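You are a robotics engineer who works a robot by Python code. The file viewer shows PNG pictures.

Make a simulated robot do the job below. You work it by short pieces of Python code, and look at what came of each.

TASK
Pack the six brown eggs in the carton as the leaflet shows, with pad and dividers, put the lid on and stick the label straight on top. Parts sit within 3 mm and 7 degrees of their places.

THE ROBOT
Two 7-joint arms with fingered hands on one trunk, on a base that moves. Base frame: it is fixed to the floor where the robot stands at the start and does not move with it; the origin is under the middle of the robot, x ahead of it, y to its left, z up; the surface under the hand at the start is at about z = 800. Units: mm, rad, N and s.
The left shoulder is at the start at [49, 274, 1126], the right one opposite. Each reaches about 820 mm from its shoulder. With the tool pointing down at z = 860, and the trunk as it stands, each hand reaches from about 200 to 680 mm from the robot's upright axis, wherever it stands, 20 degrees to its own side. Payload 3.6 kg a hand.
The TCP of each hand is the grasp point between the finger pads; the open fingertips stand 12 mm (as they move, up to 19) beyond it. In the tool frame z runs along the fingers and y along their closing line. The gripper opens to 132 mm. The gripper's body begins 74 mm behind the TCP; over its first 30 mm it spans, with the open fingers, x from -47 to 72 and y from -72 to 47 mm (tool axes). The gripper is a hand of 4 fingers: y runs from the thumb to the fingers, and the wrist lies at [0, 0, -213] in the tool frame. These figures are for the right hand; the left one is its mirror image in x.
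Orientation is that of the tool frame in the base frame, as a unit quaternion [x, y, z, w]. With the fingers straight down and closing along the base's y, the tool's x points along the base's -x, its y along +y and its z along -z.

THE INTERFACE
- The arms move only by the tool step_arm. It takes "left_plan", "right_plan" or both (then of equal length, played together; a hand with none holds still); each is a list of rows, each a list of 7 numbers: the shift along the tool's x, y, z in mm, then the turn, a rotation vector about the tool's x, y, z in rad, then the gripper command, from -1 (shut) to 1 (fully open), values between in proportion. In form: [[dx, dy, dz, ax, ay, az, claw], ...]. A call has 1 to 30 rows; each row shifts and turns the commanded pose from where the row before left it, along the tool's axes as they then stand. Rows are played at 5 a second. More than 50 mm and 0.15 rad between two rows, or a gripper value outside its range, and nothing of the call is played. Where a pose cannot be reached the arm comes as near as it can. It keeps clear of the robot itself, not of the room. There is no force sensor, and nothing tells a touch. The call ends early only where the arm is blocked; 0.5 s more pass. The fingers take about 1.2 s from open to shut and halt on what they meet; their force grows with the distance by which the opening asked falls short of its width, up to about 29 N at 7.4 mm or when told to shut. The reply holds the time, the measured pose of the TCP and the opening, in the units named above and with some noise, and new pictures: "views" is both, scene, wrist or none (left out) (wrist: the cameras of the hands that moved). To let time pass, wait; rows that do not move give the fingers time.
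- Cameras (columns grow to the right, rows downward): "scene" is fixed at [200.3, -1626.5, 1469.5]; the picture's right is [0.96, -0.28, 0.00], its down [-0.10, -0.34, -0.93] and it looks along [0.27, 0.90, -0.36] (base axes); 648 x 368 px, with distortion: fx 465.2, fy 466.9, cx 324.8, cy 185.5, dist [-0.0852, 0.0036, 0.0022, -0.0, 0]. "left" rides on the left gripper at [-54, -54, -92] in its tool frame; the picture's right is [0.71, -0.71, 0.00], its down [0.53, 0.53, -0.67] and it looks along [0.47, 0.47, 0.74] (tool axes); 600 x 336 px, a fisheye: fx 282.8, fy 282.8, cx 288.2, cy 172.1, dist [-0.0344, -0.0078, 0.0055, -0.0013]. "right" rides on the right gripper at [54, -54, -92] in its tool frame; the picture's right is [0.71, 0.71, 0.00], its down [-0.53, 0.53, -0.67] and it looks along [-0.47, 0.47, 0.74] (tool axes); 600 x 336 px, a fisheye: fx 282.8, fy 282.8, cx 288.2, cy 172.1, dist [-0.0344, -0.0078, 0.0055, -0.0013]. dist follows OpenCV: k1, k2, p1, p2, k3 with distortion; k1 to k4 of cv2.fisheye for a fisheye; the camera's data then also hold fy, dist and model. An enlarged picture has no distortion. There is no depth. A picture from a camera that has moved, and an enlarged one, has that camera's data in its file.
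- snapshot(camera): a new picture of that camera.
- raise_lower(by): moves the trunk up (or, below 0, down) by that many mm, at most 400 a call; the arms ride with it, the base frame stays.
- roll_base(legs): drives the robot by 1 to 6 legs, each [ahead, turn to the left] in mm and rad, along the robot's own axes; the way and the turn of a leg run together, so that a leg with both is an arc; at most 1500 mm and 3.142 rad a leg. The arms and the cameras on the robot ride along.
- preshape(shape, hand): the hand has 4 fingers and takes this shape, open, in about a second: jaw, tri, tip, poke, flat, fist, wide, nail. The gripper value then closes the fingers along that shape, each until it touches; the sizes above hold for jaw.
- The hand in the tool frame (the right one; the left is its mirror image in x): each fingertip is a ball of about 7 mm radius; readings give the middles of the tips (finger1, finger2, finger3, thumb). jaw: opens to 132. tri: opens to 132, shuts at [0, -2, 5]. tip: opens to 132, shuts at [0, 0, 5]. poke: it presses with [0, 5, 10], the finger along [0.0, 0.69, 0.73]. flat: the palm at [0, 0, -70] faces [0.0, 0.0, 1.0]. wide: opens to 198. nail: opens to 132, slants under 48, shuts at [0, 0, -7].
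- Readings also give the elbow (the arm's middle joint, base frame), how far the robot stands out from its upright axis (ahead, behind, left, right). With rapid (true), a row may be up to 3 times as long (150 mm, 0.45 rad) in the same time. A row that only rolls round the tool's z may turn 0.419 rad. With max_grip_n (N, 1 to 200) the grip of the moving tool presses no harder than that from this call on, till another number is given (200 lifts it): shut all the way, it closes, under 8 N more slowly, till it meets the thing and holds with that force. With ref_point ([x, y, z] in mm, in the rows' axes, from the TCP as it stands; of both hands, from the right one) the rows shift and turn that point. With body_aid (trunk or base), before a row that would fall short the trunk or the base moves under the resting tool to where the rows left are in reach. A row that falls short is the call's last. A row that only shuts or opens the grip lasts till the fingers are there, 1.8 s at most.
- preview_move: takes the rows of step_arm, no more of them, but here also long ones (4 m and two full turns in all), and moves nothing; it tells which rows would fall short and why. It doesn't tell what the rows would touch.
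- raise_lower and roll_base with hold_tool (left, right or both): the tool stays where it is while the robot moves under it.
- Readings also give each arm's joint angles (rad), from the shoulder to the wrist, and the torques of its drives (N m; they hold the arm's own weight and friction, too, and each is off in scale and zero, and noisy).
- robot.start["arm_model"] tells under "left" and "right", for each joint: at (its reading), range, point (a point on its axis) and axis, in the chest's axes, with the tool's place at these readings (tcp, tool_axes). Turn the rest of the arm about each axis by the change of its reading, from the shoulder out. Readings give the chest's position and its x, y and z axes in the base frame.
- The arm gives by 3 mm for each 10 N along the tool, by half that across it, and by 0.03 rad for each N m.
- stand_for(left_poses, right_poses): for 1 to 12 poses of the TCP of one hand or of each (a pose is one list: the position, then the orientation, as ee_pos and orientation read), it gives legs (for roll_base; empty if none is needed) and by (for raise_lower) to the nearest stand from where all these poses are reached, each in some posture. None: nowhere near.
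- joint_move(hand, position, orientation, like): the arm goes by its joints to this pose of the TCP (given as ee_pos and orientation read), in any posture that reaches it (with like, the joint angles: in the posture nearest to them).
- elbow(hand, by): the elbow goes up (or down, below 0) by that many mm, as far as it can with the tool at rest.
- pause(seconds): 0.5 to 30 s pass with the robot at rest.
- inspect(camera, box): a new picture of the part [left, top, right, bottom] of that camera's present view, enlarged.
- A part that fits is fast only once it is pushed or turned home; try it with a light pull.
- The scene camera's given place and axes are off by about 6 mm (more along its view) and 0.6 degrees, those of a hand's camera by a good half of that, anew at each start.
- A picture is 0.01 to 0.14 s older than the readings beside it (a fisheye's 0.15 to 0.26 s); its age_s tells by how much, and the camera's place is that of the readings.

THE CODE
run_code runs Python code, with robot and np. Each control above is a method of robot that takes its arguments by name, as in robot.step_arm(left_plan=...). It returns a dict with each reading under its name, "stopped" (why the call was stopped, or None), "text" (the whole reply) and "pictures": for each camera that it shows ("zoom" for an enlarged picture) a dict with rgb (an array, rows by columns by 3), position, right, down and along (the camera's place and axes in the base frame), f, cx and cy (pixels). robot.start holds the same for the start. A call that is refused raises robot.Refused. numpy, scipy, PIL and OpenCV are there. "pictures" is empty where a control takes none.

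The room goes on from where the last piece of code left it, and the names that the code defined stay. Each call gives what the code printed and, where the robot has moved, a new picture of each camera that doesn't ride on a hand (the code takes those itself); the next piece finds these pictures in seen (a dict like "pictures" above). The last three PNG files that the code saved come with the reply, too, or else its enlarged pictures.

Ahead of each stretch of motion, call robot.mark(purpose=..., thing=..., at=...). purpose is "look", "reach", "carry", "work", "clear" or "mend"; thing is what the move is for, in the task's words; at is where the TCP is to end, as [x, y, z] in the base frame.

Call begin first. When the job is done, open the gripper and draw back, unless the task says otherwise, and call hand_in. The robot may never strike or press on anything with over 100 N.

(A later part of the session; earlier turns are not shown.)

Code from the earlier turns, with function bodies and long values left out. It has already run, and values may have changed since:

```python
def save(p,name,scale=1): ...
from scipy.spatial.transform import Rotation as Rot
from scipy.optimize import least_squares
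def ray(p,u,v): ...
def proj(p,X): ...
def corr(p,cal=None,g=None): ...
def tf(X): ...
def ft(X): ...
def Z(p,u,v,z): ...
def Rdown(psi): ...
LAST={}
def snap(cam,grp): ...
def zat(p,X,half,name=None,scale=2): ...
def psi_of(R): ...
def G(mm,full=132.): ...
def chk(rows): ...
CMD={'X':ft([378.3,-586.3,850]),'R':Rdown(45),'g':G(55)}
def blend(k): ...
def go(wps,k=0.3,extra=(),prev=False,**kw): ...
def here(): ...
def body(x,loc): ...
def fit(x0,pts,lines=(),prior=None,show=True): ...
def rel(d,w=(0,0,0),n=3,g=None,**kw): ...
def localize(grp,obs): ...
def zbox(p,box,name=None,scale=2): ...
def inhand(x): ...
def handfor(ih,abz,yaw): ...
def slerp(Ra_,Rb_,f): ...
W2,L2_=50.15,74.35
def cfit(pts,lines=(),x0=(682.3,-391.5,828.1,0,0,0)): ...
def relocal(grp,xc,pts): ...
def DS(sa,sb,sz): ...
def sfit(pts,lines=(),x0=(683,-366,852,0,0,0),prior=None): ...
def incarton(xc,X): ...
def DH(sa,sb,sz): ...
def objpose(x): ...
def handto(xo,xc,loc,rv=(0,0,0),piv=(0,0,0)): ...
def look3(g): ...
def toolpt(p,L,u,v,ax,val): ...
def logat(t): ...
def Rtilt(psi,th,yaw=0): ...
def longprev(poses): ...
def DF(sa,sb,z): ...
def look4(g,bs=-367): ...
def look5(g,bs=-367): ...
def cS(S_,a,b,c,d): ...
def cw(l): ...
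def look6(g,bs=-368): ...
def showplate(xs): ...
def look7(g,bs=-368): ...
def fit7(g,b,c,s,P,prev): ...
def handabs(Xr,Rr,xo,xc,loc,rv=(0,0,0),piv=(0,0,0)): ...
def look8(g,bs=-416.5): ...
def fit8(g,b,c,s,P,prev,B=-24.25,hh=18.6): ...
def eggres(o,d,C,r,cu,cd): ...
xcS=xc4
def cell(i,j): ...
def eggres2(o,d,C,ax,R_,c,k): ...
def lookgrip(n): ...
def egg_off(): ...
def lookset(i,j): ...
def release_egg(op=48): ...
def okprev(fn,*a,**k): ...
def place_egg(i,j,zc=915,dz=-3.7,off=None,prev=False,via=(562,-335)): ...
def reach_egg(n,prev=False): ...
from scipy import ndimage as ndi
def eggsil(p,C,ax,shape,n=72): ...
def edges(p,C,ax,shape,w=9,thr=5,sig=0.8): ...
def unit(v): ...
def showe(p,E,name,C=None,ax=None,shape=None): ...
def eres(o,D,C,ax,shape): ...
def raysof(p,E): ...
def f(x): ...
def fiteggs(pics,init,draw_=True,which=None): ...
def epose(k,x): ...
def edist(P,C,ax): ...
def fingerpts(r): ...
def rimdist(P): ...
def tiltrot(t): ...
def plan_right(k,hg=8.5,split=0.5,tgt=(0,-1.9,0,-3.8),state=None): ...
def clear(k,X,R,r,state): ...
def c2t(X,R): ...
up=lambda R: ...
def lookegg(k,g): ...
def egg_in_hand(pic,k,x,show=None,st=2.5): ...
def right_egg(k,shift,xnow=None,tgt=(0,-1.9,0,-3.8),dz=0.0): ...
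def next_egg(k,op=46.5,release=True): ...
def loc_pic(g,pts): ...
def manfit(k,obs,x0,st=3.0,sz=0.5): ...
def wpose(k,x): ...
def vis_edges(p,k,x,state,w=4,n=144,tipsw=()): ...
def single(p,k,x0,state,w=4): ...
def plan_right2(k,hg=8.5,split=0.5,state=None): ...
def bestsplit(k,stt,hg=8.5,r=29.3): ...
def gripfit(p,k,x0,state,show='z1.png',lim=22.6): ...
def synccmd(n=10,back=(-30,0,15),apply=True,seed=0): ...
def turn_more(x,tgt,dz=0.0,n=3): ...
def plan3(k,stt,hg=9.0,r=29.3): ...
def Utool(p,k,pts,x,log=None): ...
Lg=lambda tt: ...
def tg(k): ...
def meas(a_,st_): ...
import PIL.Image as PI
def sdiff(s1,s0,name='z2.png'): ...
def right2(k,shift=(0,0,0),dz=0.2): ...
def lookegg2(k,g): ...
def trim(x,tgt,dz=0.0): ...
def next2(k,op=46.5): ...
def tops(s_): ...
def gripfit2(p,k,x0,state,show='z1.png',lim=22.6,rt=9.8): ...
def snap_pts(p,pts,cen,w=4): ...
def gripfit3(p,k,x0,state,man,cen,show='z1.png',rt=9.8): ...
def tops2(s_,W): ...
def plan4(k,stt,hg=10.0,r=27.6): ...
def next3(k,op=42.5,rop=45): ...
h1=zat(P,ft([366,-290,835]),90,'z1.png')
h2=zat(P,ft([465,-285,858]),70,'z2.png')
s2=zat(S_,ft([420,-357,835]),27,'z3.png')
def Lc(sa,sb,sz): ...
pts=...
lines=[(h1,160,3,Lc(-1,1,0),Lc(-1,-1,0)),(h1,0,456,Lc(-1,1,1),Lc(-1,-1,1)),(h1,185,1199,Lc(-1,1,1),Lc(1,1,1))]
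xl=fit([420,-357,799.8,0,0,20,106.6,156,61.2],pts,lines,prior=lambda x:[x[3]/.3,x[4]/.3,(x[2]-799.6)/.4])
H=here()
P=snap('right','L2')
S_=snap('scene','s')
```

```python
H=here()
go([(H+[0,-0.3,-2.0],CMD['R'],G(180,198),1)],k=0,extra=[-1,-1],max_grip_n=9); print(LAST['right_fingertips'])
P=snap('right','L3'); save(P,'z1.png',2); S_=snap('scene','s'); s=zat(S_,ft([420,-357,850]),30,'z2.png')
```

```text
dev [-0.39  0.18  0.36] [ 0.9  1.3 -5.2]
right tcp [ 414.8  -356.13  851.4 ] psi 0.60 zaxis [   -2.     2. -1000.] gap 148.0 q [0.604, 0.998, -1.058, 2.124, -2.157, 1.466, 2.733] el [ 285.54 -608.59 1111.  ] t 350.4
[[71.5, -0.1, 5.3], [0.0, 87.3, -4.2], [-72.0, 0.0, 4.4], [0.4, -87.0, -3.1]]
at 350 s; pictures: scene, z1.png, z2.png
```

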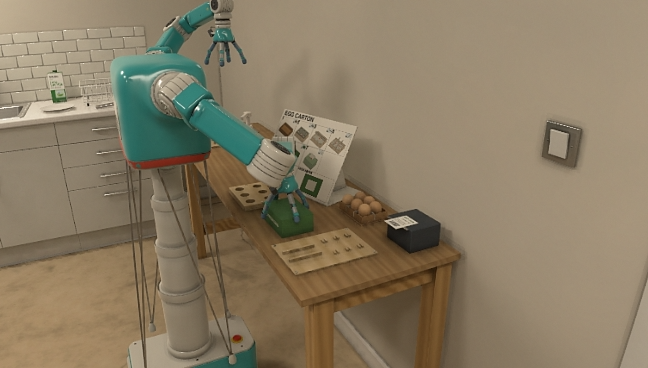

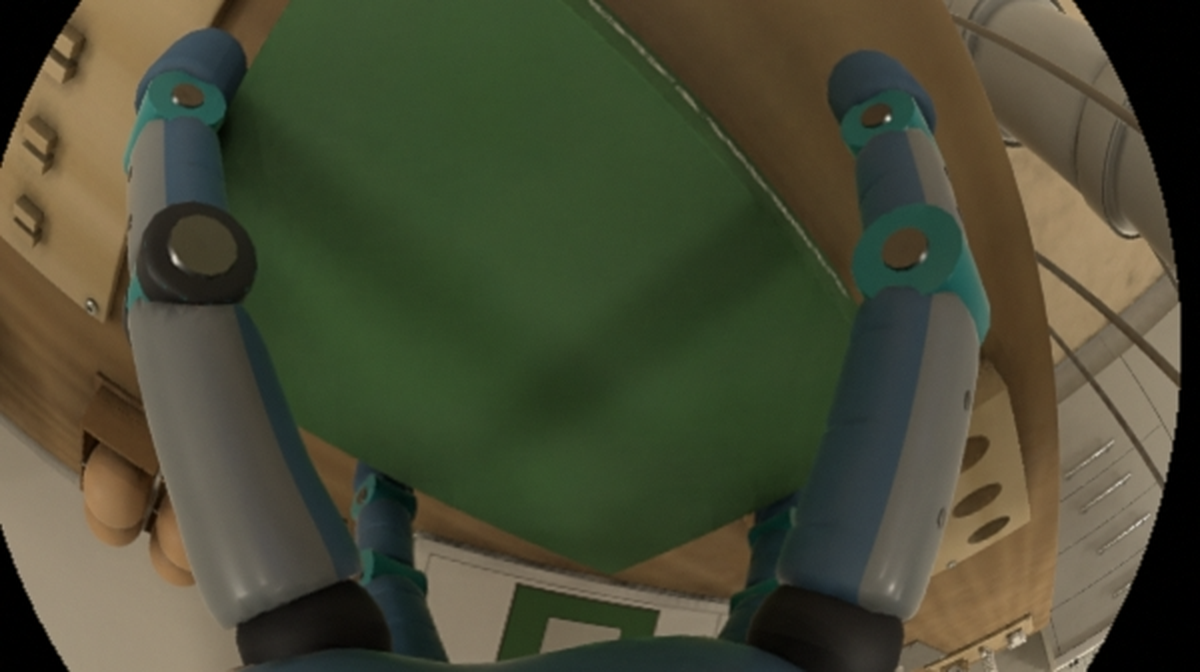

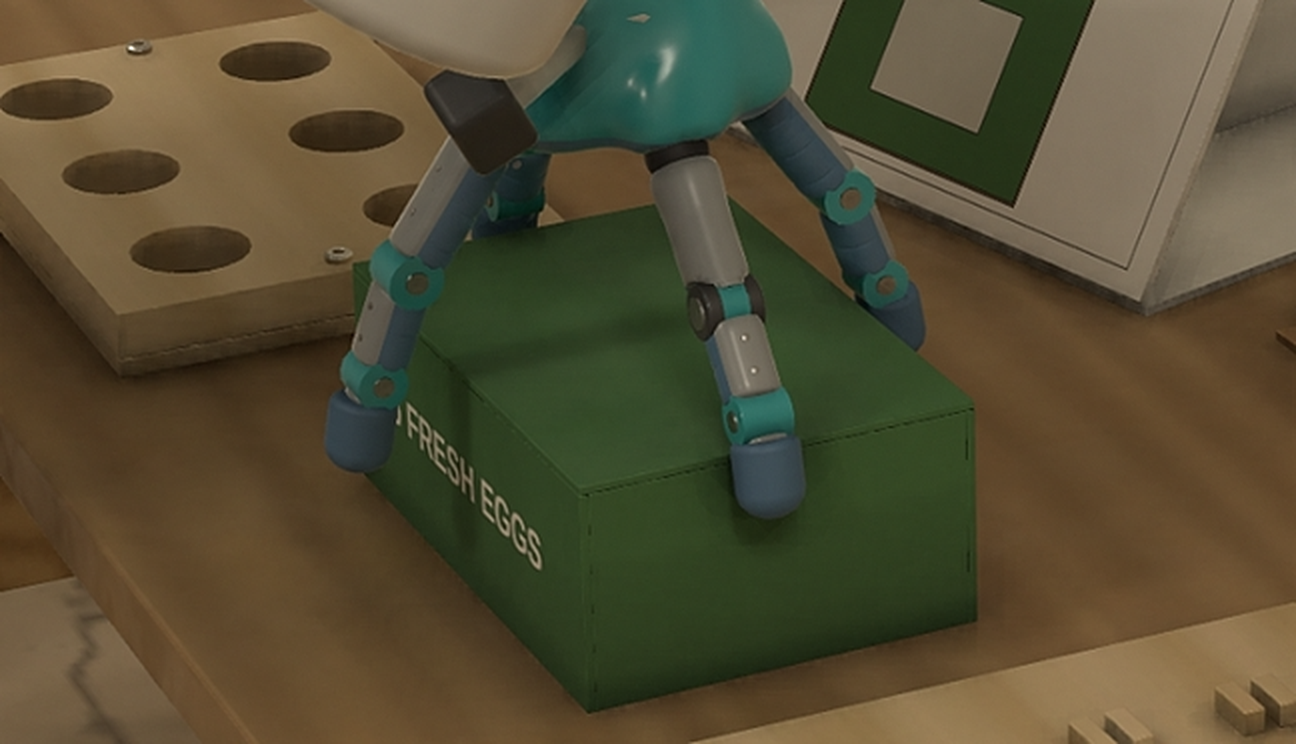

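```python
go([],k=0,extra=[-1],max_grip_n=16); print(LAST['right_fingertips'],LAST['right_finger_gap'],LAST['right_joint torques'])
```

```text
dev [-0.49  0.2   0.26] [ 0.9  1.3 -5.2]
right tcp [ 414.71 -356.11  851.3 ] psi 0.60 zaxis [   -2.     2. -1000.] gap 138.7 q [0.604, 0.998, -1.058, 2.124, -2.157, 1.466, 2.733] el [ 285.54 -608.59 1111.  ] t 351.1
[[61.3, 0.3, 5.0], [0.0, 87.3, -4.2], [-65.2, -0.2, 4.8], [-0.3, -86.3, -3.0]] 138.7 [9.68, 6.32, 3.07, 2.7, 0.0, 0.01, -0.08]
at 351 s; pictures: scene
```

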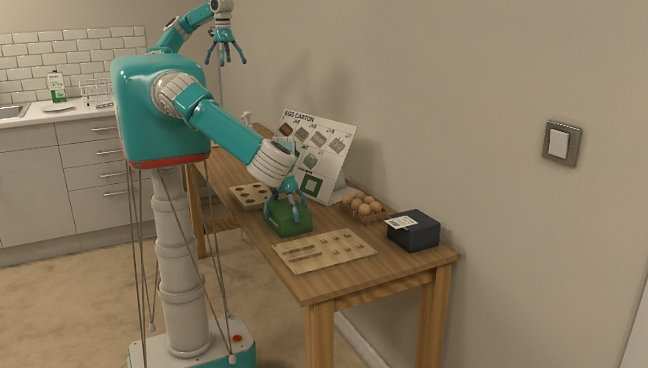

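```python
go([],k=0,extra=[-1,-1]); print(LAST['right_fingertips'],LAST['right_finger_gap'],LAST['right_joint torques'])
P=snap('right','L4'); save(P,'z1.png',2); S_=snap('scene','s'); s=zat(S_,ft([420,-357,850]),30,'z2.png')
```

```text
dev [-0.32 -0.03  0.56] [ 0.7 -0.7 -5.2]
right tcp [ 414.87 -356.34  851.6 ] psi 0.60 zaxis [    0.     2. -1000.] gap 131.2 q [0.604, 0.998, -1.058, 2.124, -2.157, 1.466, 2.733] el [ 278.47 -607.76 1110.5 ] t 352.0
[[53.4, 0.2, 5.1], [0.0, 85.8, -4.3], [-64.2, 0.3, 6.5], [0.0, -84.0, -0.8]] 131.2 [9.78, 5.91, 2.68, 2.85, 0.24, -0.09, 0.01]
at 352 s; pictures: scene, z1.png, z2.png
```

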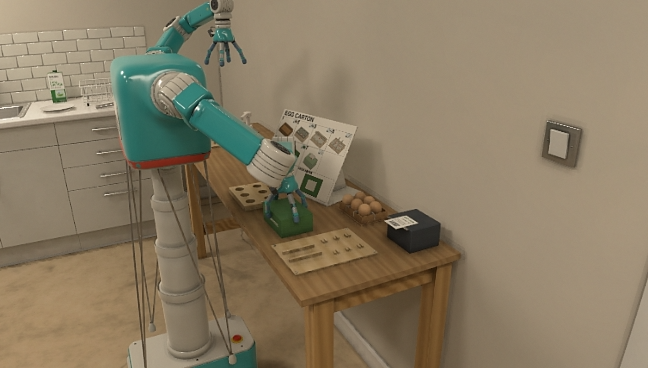

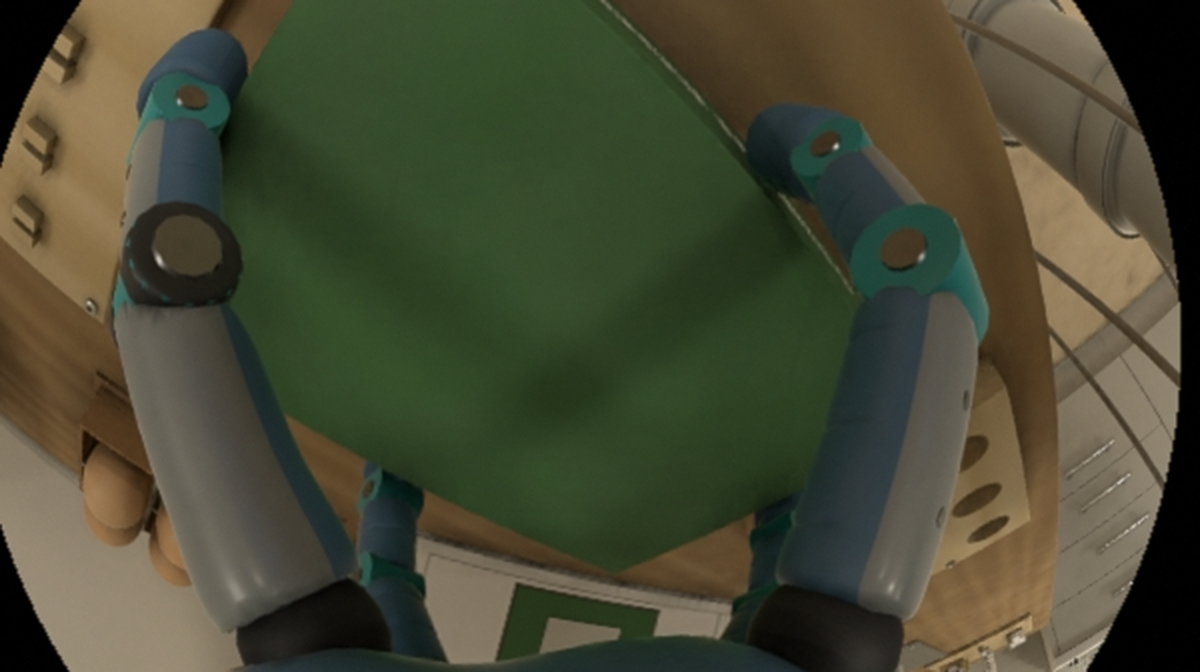

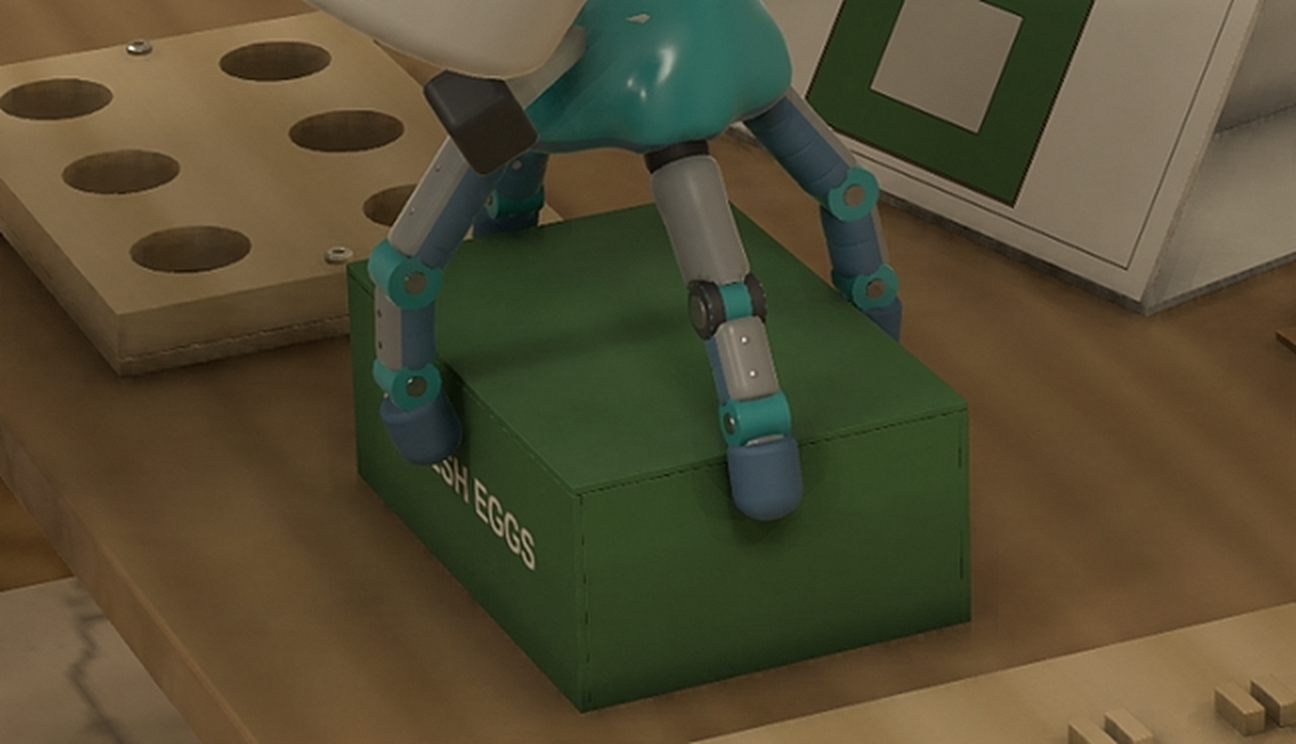

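```python
H=here(); R_=CMD['R']; R1=Rot.from_rotvec([0,0,0.0067])*R_
robot.mark(purpose='carry',thing='lid',at=list(map(float,ft((679,-392,854)))))
W=[(H+[1,-1,16],R_,-1,2),((470,-384,905),R_,-1,4),((580,-392,926),R1,-1,4),((679,-392,924),R1,-1,5)]
if okprev(go,W): go(W,k=0.3,extra=[-1,-1]); print(LAST['right_fingertips'])
P=snap('right','L5'); save(P,'z1.png',2); S_=snap('scene','s'); s=zat(S_,ft([683,-392,868]),30,'z2.png')
```

```text
dev [-0.79 -0.9  -0.7 ] [ 0.8 -0.7 -1.8]
right tcp [ 678.21 -392.9   923.3 ] psi 1.19 zaxis [    0.     2. -1000.] gap 125.8 q [1.108, 0.658, -0.979, 0.96, -1.892, 1.496, 2.002] el [ 404.55 -492.71 1169.3 ] t 355.9
[[51.6, -0.1, 6.3], [0.2, 84.1, -3.0], [-63.2, 0.3, 5.2], [-0.1, -83.2, -1.2]]
at 356 s; pictures: scene, z1.png, z2.png
```

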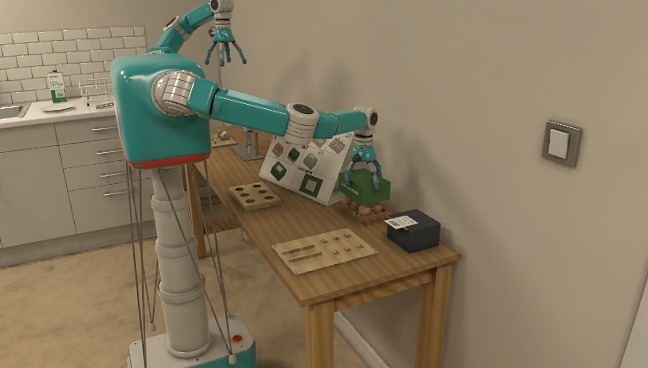

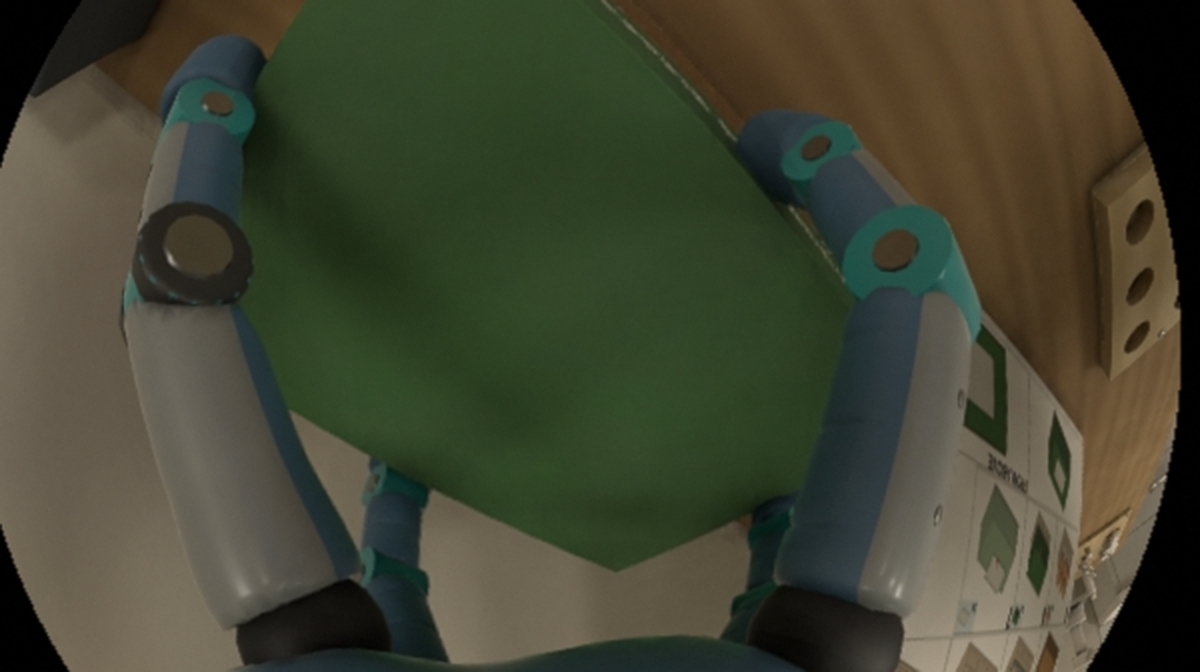

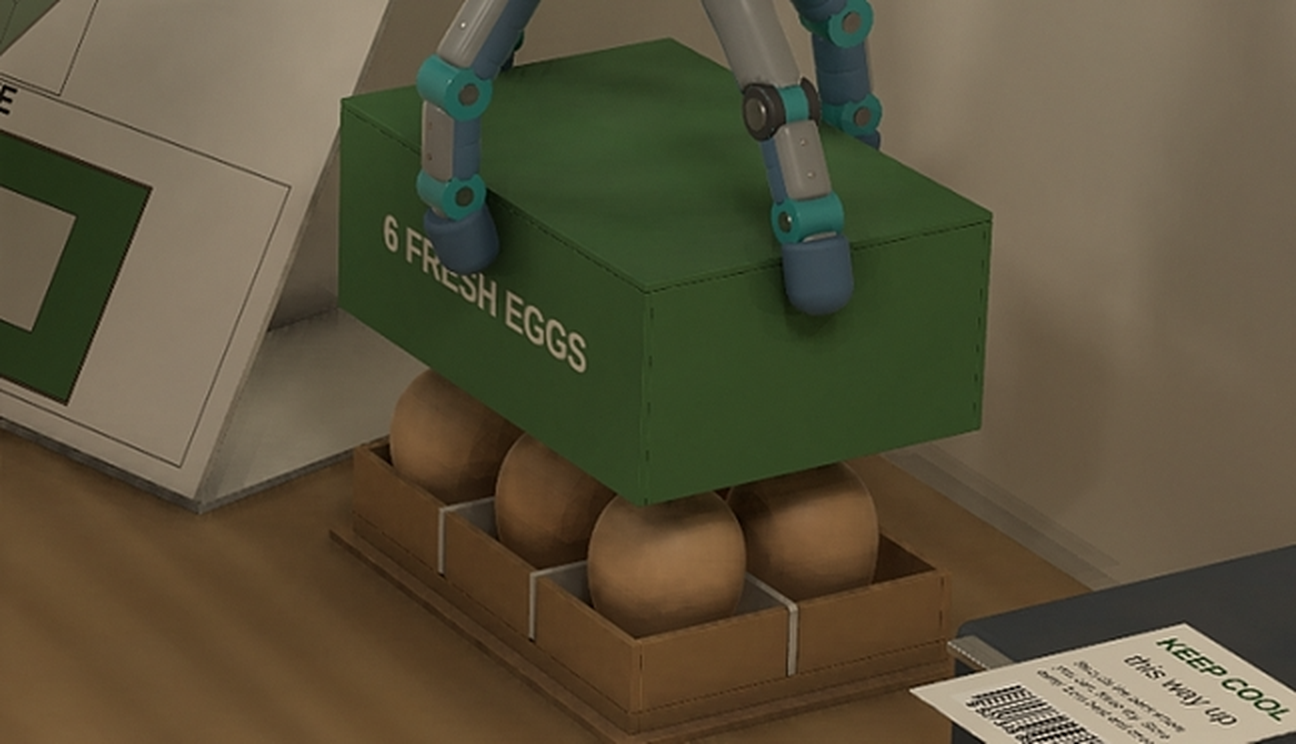

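```python
LW,LL,LH=53.55,77.75,61.2
def L_(sa,sb,sz): return (sa*LW,sb*LL,sz*LH)
def edgepts(p,x,A,B,t0=0.05,t1=0.95,n=24,w=3.0,thr=1.2,feat=None):
    q=corr(p); im=p['rgb'].astype(float); im=np.stack([ndi.gaussian_filter(im[...,i],0.7) for i in range(3)],-1); out=[]; t=np.arange(-w,w+.01,.1)
    A=np.array(A,float); B=np.array(B,float)
    for f in np.linspace(t0,t1,n):
        u=proj(q,body(x,A+f*(B-A)))[0]; d=unit(proj(q,body(x,A+(f+.01)*(B-A)))[0]-u); nn=np.array([-d[1],d[0]]); xy=u+t[:,None]*nn
        if (xy<3).any() or xy[:,0].max()>im.shape[1]-4 or xy[:,1].max()>im.shape[0]-4: continue
        pr=np.mean([np.stack([ndi.map_coordinates(im[...,i],[xy[:,1]+j*d[1],xy[:,0]+j*d[0]],order=2) for i in range(3)],-1) for j in (-1.5,0,1.5)],0)
        g=np.linalg.norm(np.gradient(pr,0.1,axis=0),axis=1) if feat is None else np.abs(np.gradient(pr@np.array(feat),0.1)); i=g.argmax()
        if g[i]>thr and 2<i<len(t)-3: out.append(xy[i])
    return out
def efit(x0,E,prior=None,iters=(4,2.2),show=None,verbose=True):
    """E: (pic,A,B,t0,t1,feat)"""
    x=np.array(x0,float)
    for w in iters:
        L=[]
        for j,(p,A,B,t0,t1,ft_) in enumerate(E):
            q=corr(p)
            for u in edgepts(p,x,A,B,t0,t1,w=w,feat=ft_,n=max(6,int(20*(t1-t0)))): o,d=ray(q,*u); L.append((o,unit(d),A,B,p['f'],j,u))
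        def f(x):
            r=[]
            for o,d,A,B,f_,j,u in L: n=np.cross(body(x,A)-o,body(x,B)-o); r.append(f_*(n@d)/np.linalg.norm(n)/0.6)
            return np.r_[r,prior(x) if prior else []]
        s=least_squares(f,x,loss='soft_l1'); x=s.x
    J=np.array([l[5] for l in L]); r=s.fun[:len(L)]*0.6
    if verbose: print('efit',x.round(2),'\n sd',np.sqrt(np.diag(np.linalg.pinv(s.jac.T@s.jac))).round(2),'\n',[(j,int((J==j).sum()),round(float(np.median(r[J==j])),2)) for j in range(len(E)) if (J==j).any()])
    if show:
        for p,nm in show: showe(p,np.array([l[6] for l in L if E[l[5]][0] is p]),nm)
    return x
h1=zat(P,ft([630,-412,900]),60,'z1.png'); 
pts=[(s,642,290,L_(-1,-1,1)),(s,992,214,L_(1,-1,1)),(s,342,99,L_(-1,1,1)),(s,669,37,L_(1,1,1)),(s,641,506,L_(-1,-1,0)),(s,981,428,L_(1,-1,0)),(s,338,304,L_(-1,1,0)),(P,616,572,L_(1,1,1))]
lines=[(P,300,414,L_(1,-1,1),L_(1,1,1)),(P,730,522,L_(-1,1,1),L_(1,1,1)),(P,304,2,L_(-1,-1,1),L_(1,-1,1))]
xl=fit([683,-392,872,0,0,15],pts,lines)
xc_=fit(xcS[:6],[(s,637,641,(-W2,-L2_,0)),(s,950,571,(W2,-L2_,0)),(s,354,447,(-W2,L2_,0))],prior=lambda x:[x[3]/.1,x[4]/.1,(x[2]-828.1)/.1]); print(xcS)
```

```text
fit [ 683.92 -391.72  870.88   13.42   -7.02   26.59] 
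 res [ 1.9 -0.8 -0.1 -0.  -0.2  0.2  0.2 -0.4 -1.   1.  -0.5 -0.   0.8  0.2  0.2  0.  -0.  -0.1 -0. ] 
 sd [0.37 0.35 0.25 3.27 4.77 4.16]
fit [ 684.27 -390.17  828.1    -0.      0.     23.27] 
 res [-0.7  1.3  1.  -1.2 -0.1 -0.2 -0.   0.  -0. ] 
 sd [0.69 1.06 0.1  0.1  0.1  6.54]
[ 683.21 -392.    828.1     0.     -0.     15.69]
at 356 s; pictures: z1.png
```

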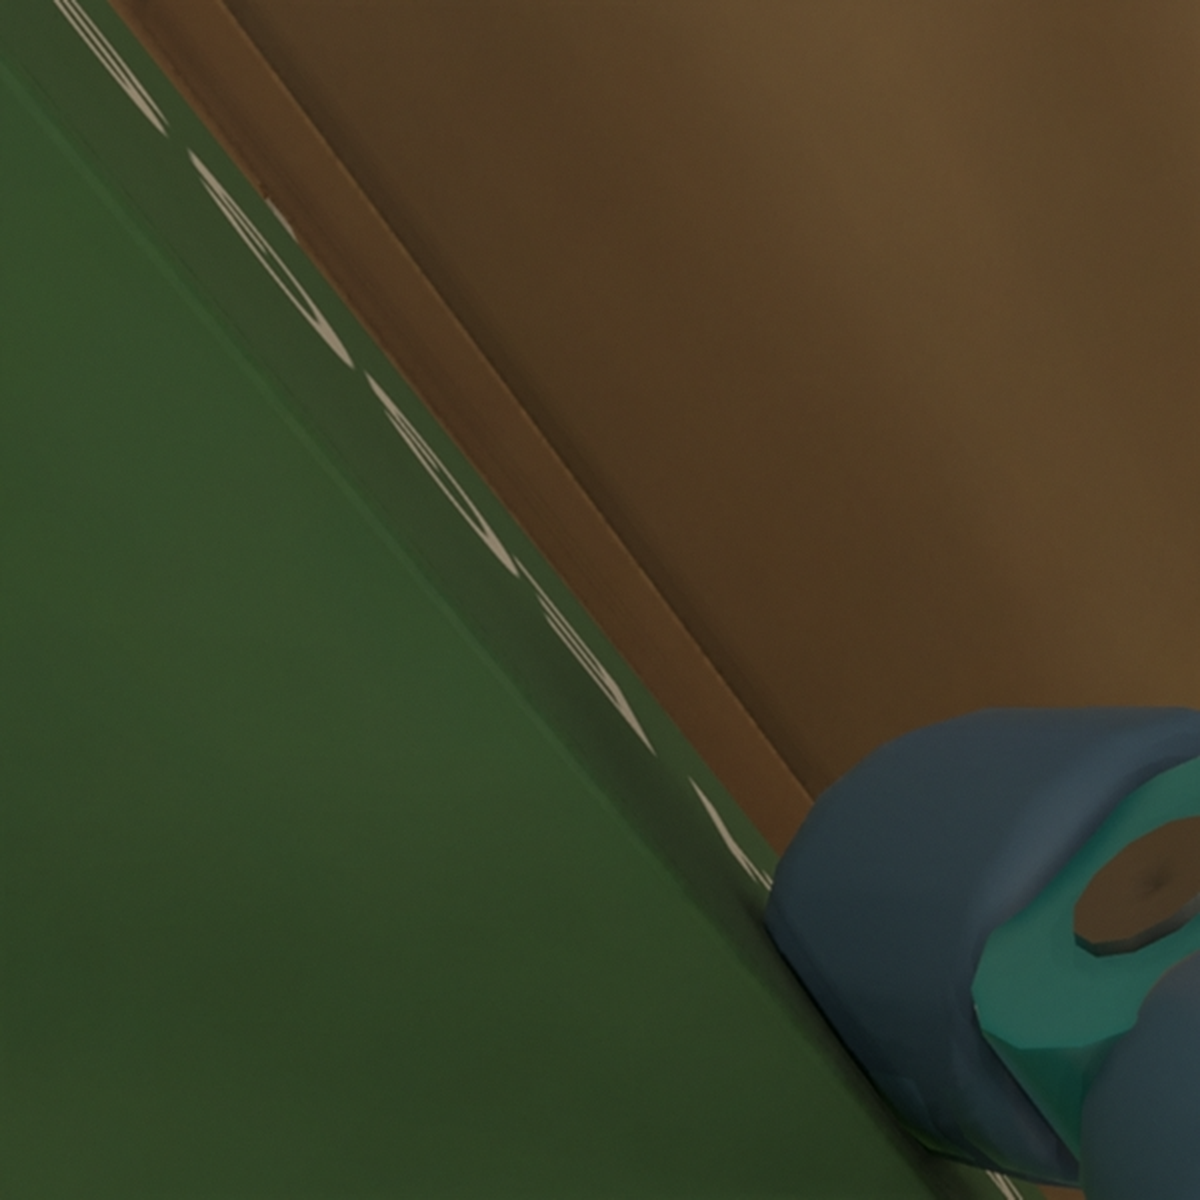

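```python
sA=zat(S_,ft([683,-392,900]),20,None); sB=zat(S_,ft([683,-392,822]),20,None)
GR=(1,-1,0)
def lidE(p,bottom=True):
    E=[(p,L_(-1,1,0),L_(-1,1,1),.05,.95,None),(p,L_(1,-1,0),L_(1,-1,1),.05,.95,None),(p,L_(-1,1,0),L_(-1,-1,0),.03,.97,GR),(p,L_(-1,-1,0),L_(1,-1,0),.03,.97,GR),
       (p,L_(1,-1,1),L_(1,1,1),.02,.33,GR),(p,L_(1,-1,1),L_(1,1,1),.6,.97,GR),(p,L_(-1,1,1),L_(1,1,1),.02,.2,GR),(p,L_(-1,1,1),L_(1,1,1),.58,.97,GR)]
    return E
FW,FL,FZ=55.25,79.5,-25.8
def carE(p): return [(p,(-W2,L2_,-24),(-W2,L2_,0),.3,.95,None),(p,(W2,-L2_,-24),(W2,-L2_,0),.45,.95,None),(p,(-W2,L2_,-20.1),(-W2,-L2_,-20.1),.03,.97,None),(p,(-W2,-L2_,-20.1),(W2,-L2_,-20.1),.03,.95,None)]
xs=efit(xl,lidE(sA),prior=lambda x:[(x[2]-871)/.7],show=[(sA,'z1.png')])
draw_=corr(sB)
def overlay(p,items,name):
    im=PI.fromarray(p['rgb']).resize((p['rgb'].shape[1]*2,p['rgb'].shape[0]*2),PI.LANCZOS); from PIL import ImageDraw; d=ImageDraw.Draw(im); q=corr(p)
    for X,col in items:
        u=proj(q,X)[0]*2+0.5; d.line([u[0]-7,u[1],u[0]-2,u[1]],fill=col); d.line([u[0]+2,u[1],u[0]+7,u[1]],fill=col); d.line([u[0],u[1]-7,u[0],u[1]-2],fill=col); d.line([u[0],u[1]+2,u[0],u[1]+7],fill=col)
    im.save(name)
CP=[(sa*W2,sb*L2_,z) for sa,sb in ((-1,-1),(1,-1),(-1,1)) for z in (0,FZ)]+[(sa*FW,sb*FL,z) for sa,sb in ((-1,-1),(1,-1),(-1,1)) for z in (FZ,-28.4)]
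overlay(sB,[(body(xcS,l),'cyan') for l in CP],'z2.png')
overlay(h1,[(body(xcS,(-FW,b_,FZ)),'cyan') for b_ in range(-40,40,10)]+[(body(xcS,(-W2,b_,FZ)),'yellow') for b_ in range(-40,40,10)]+[(body(xs,(-LW,b_,z)),'red') for b_ in range(-40,40,10) for z in (0,LH)],'z3.png')
```

```text
efit [ 680.3  -397.09  873.2     8.95   -2.04   25.14] 
 sd [0.54 0.89 0.41 1.07 1.13 1.64] 
 [(0, 18, 0.18), (1, 18, -0.04), (2, 17, 0.05), (3, 16, 0.05), (4, 6, 0.5), (5, 5, -0.0), (6, 6, -0.3), (7, 7, 0.05)]
at 356 s; pictures: z1.png, z2.png, z3.png
```

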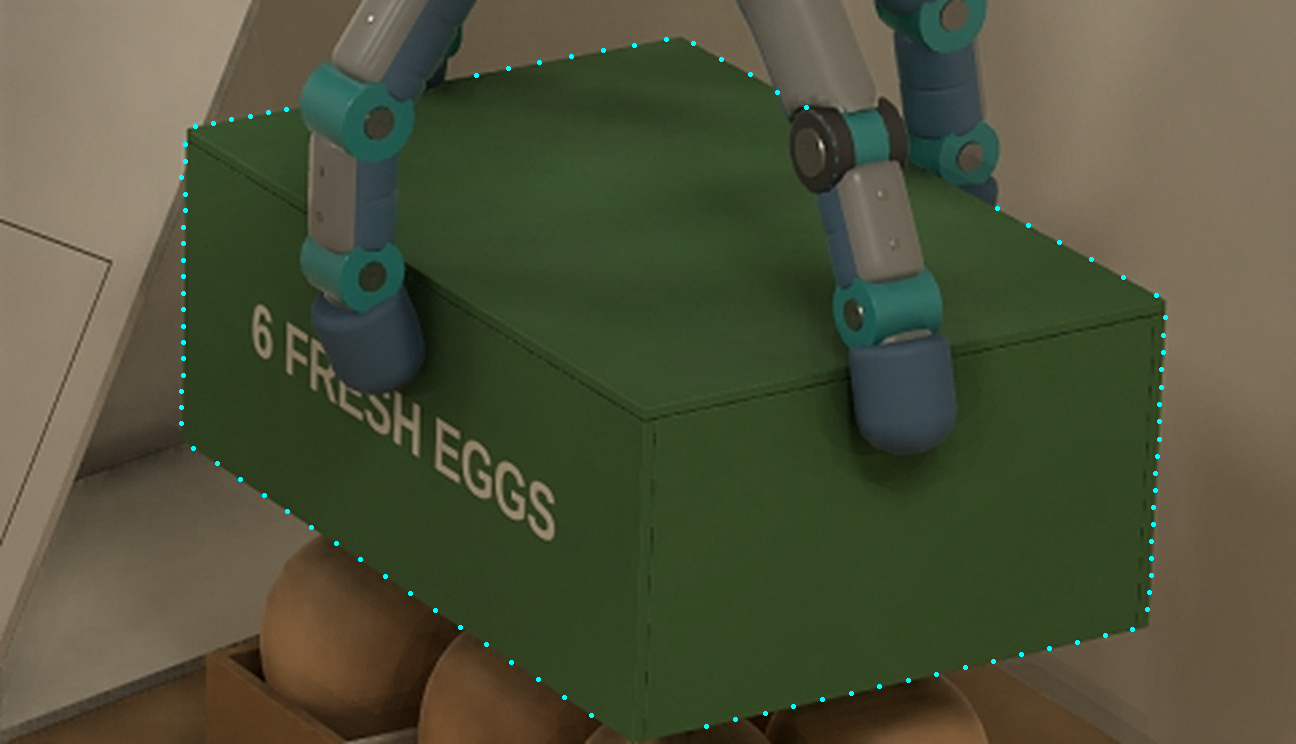

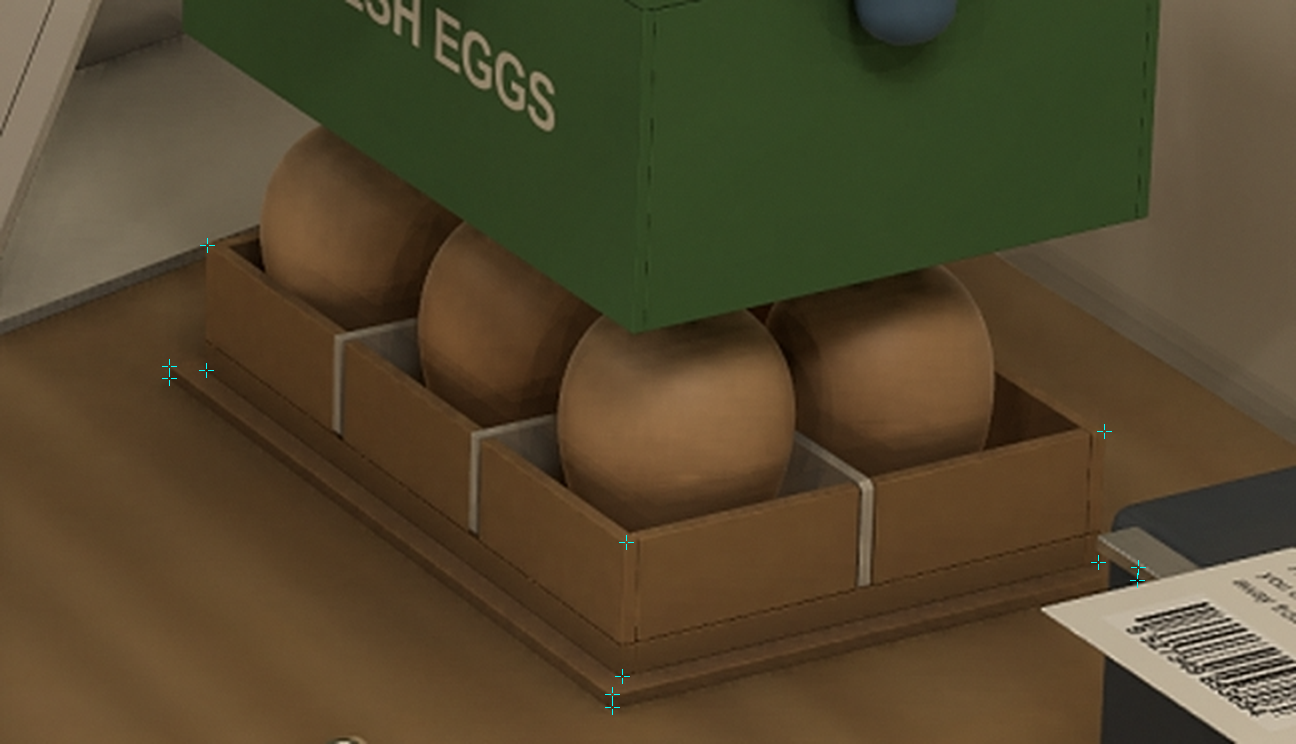

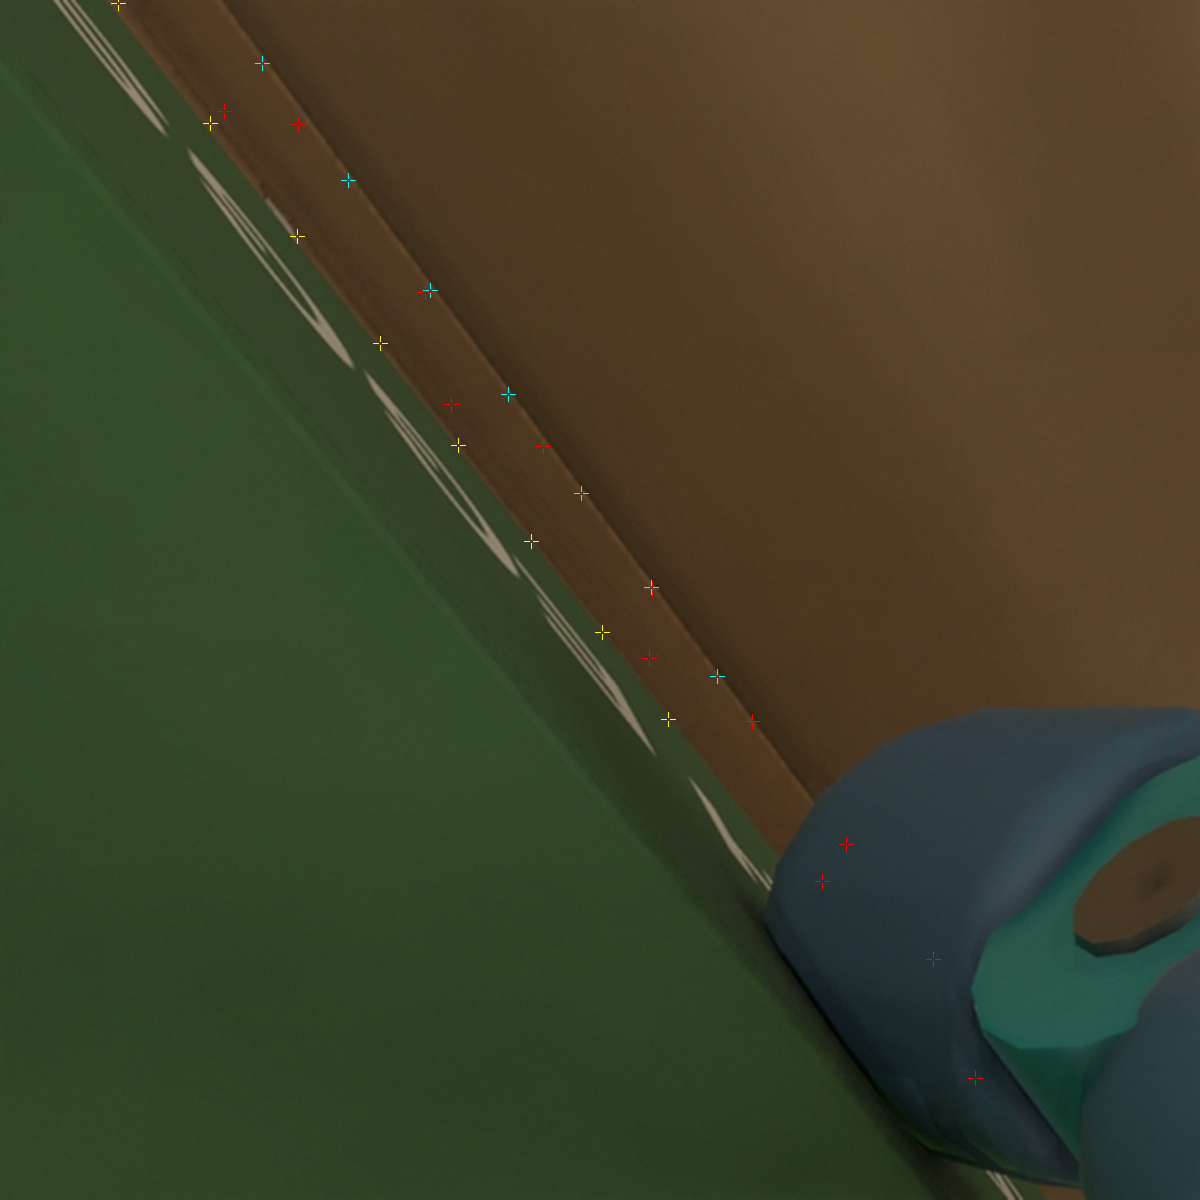

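```python
def lidH(P,h1,hs):
    E=[(h1,L_(-1,-1,0),L_(-1,1,0),.3,.62,GR)]
    E+=[(hs[0],L_(1,-1,1),L_(1,1,1),.68,.97,GR),(hs[0],L_(-1,1,1),L_(1,1,1),.62,.97,GR),(hs[1],L_(-1,-1,1),L_(1,-1,1),.33,.44,GR),(hs[2],L_(1,-1,1),L_(1,1,1),.27,.38,GR)]
    return E
def handzooms(P,xl):
    return [zat(P,body(xl,(LW-10,LL-10,LH)),70,None),zat(P,body(xl,(-10,-LL,LH)),35,None),zat(P,body(xl,(LW,-25,LH)),35,None)]
hs=handzooms(P,xl)
x0=np.r_[683.9,-391.7,871,9,-2,25]
xl=efit(x0,lidE(sA)+lidH(P,h1,hs),iters=(12,5,2.5),show=[(h1,'z1.png'),(hs[0],'z2.png'),(hs[1],'z3.png')])
print('rel',incarton(xcS,body(xl,(0,0,0))),xl[3:]-xcS[3:6])
```

```text
efit [ 684.29 -391.31  870.91   15.39  -15.8    34.45] 
 sd [0.05 0.05 0.04 0.79 1.57 0.99] 
 [(0, 18, -0.24), (1, 18, 0.02), (2, 17, 0.73), (3, 13, 0.49), (4, 6, -0.67), (5, 4, -1.12), (6, 6, -1.28), (7, 5, 1.84), (8, 1, 0.29), (9, 6, 0.46), (10, 6, 0.65), (11, 5, -0.21), (12, 6, 0.61)]
rel [ 1.09  0.68 42.81] [ 15.39 -15.8   18.76]
at 356 s; pictures: z1.png, z2.png, z3.png
```

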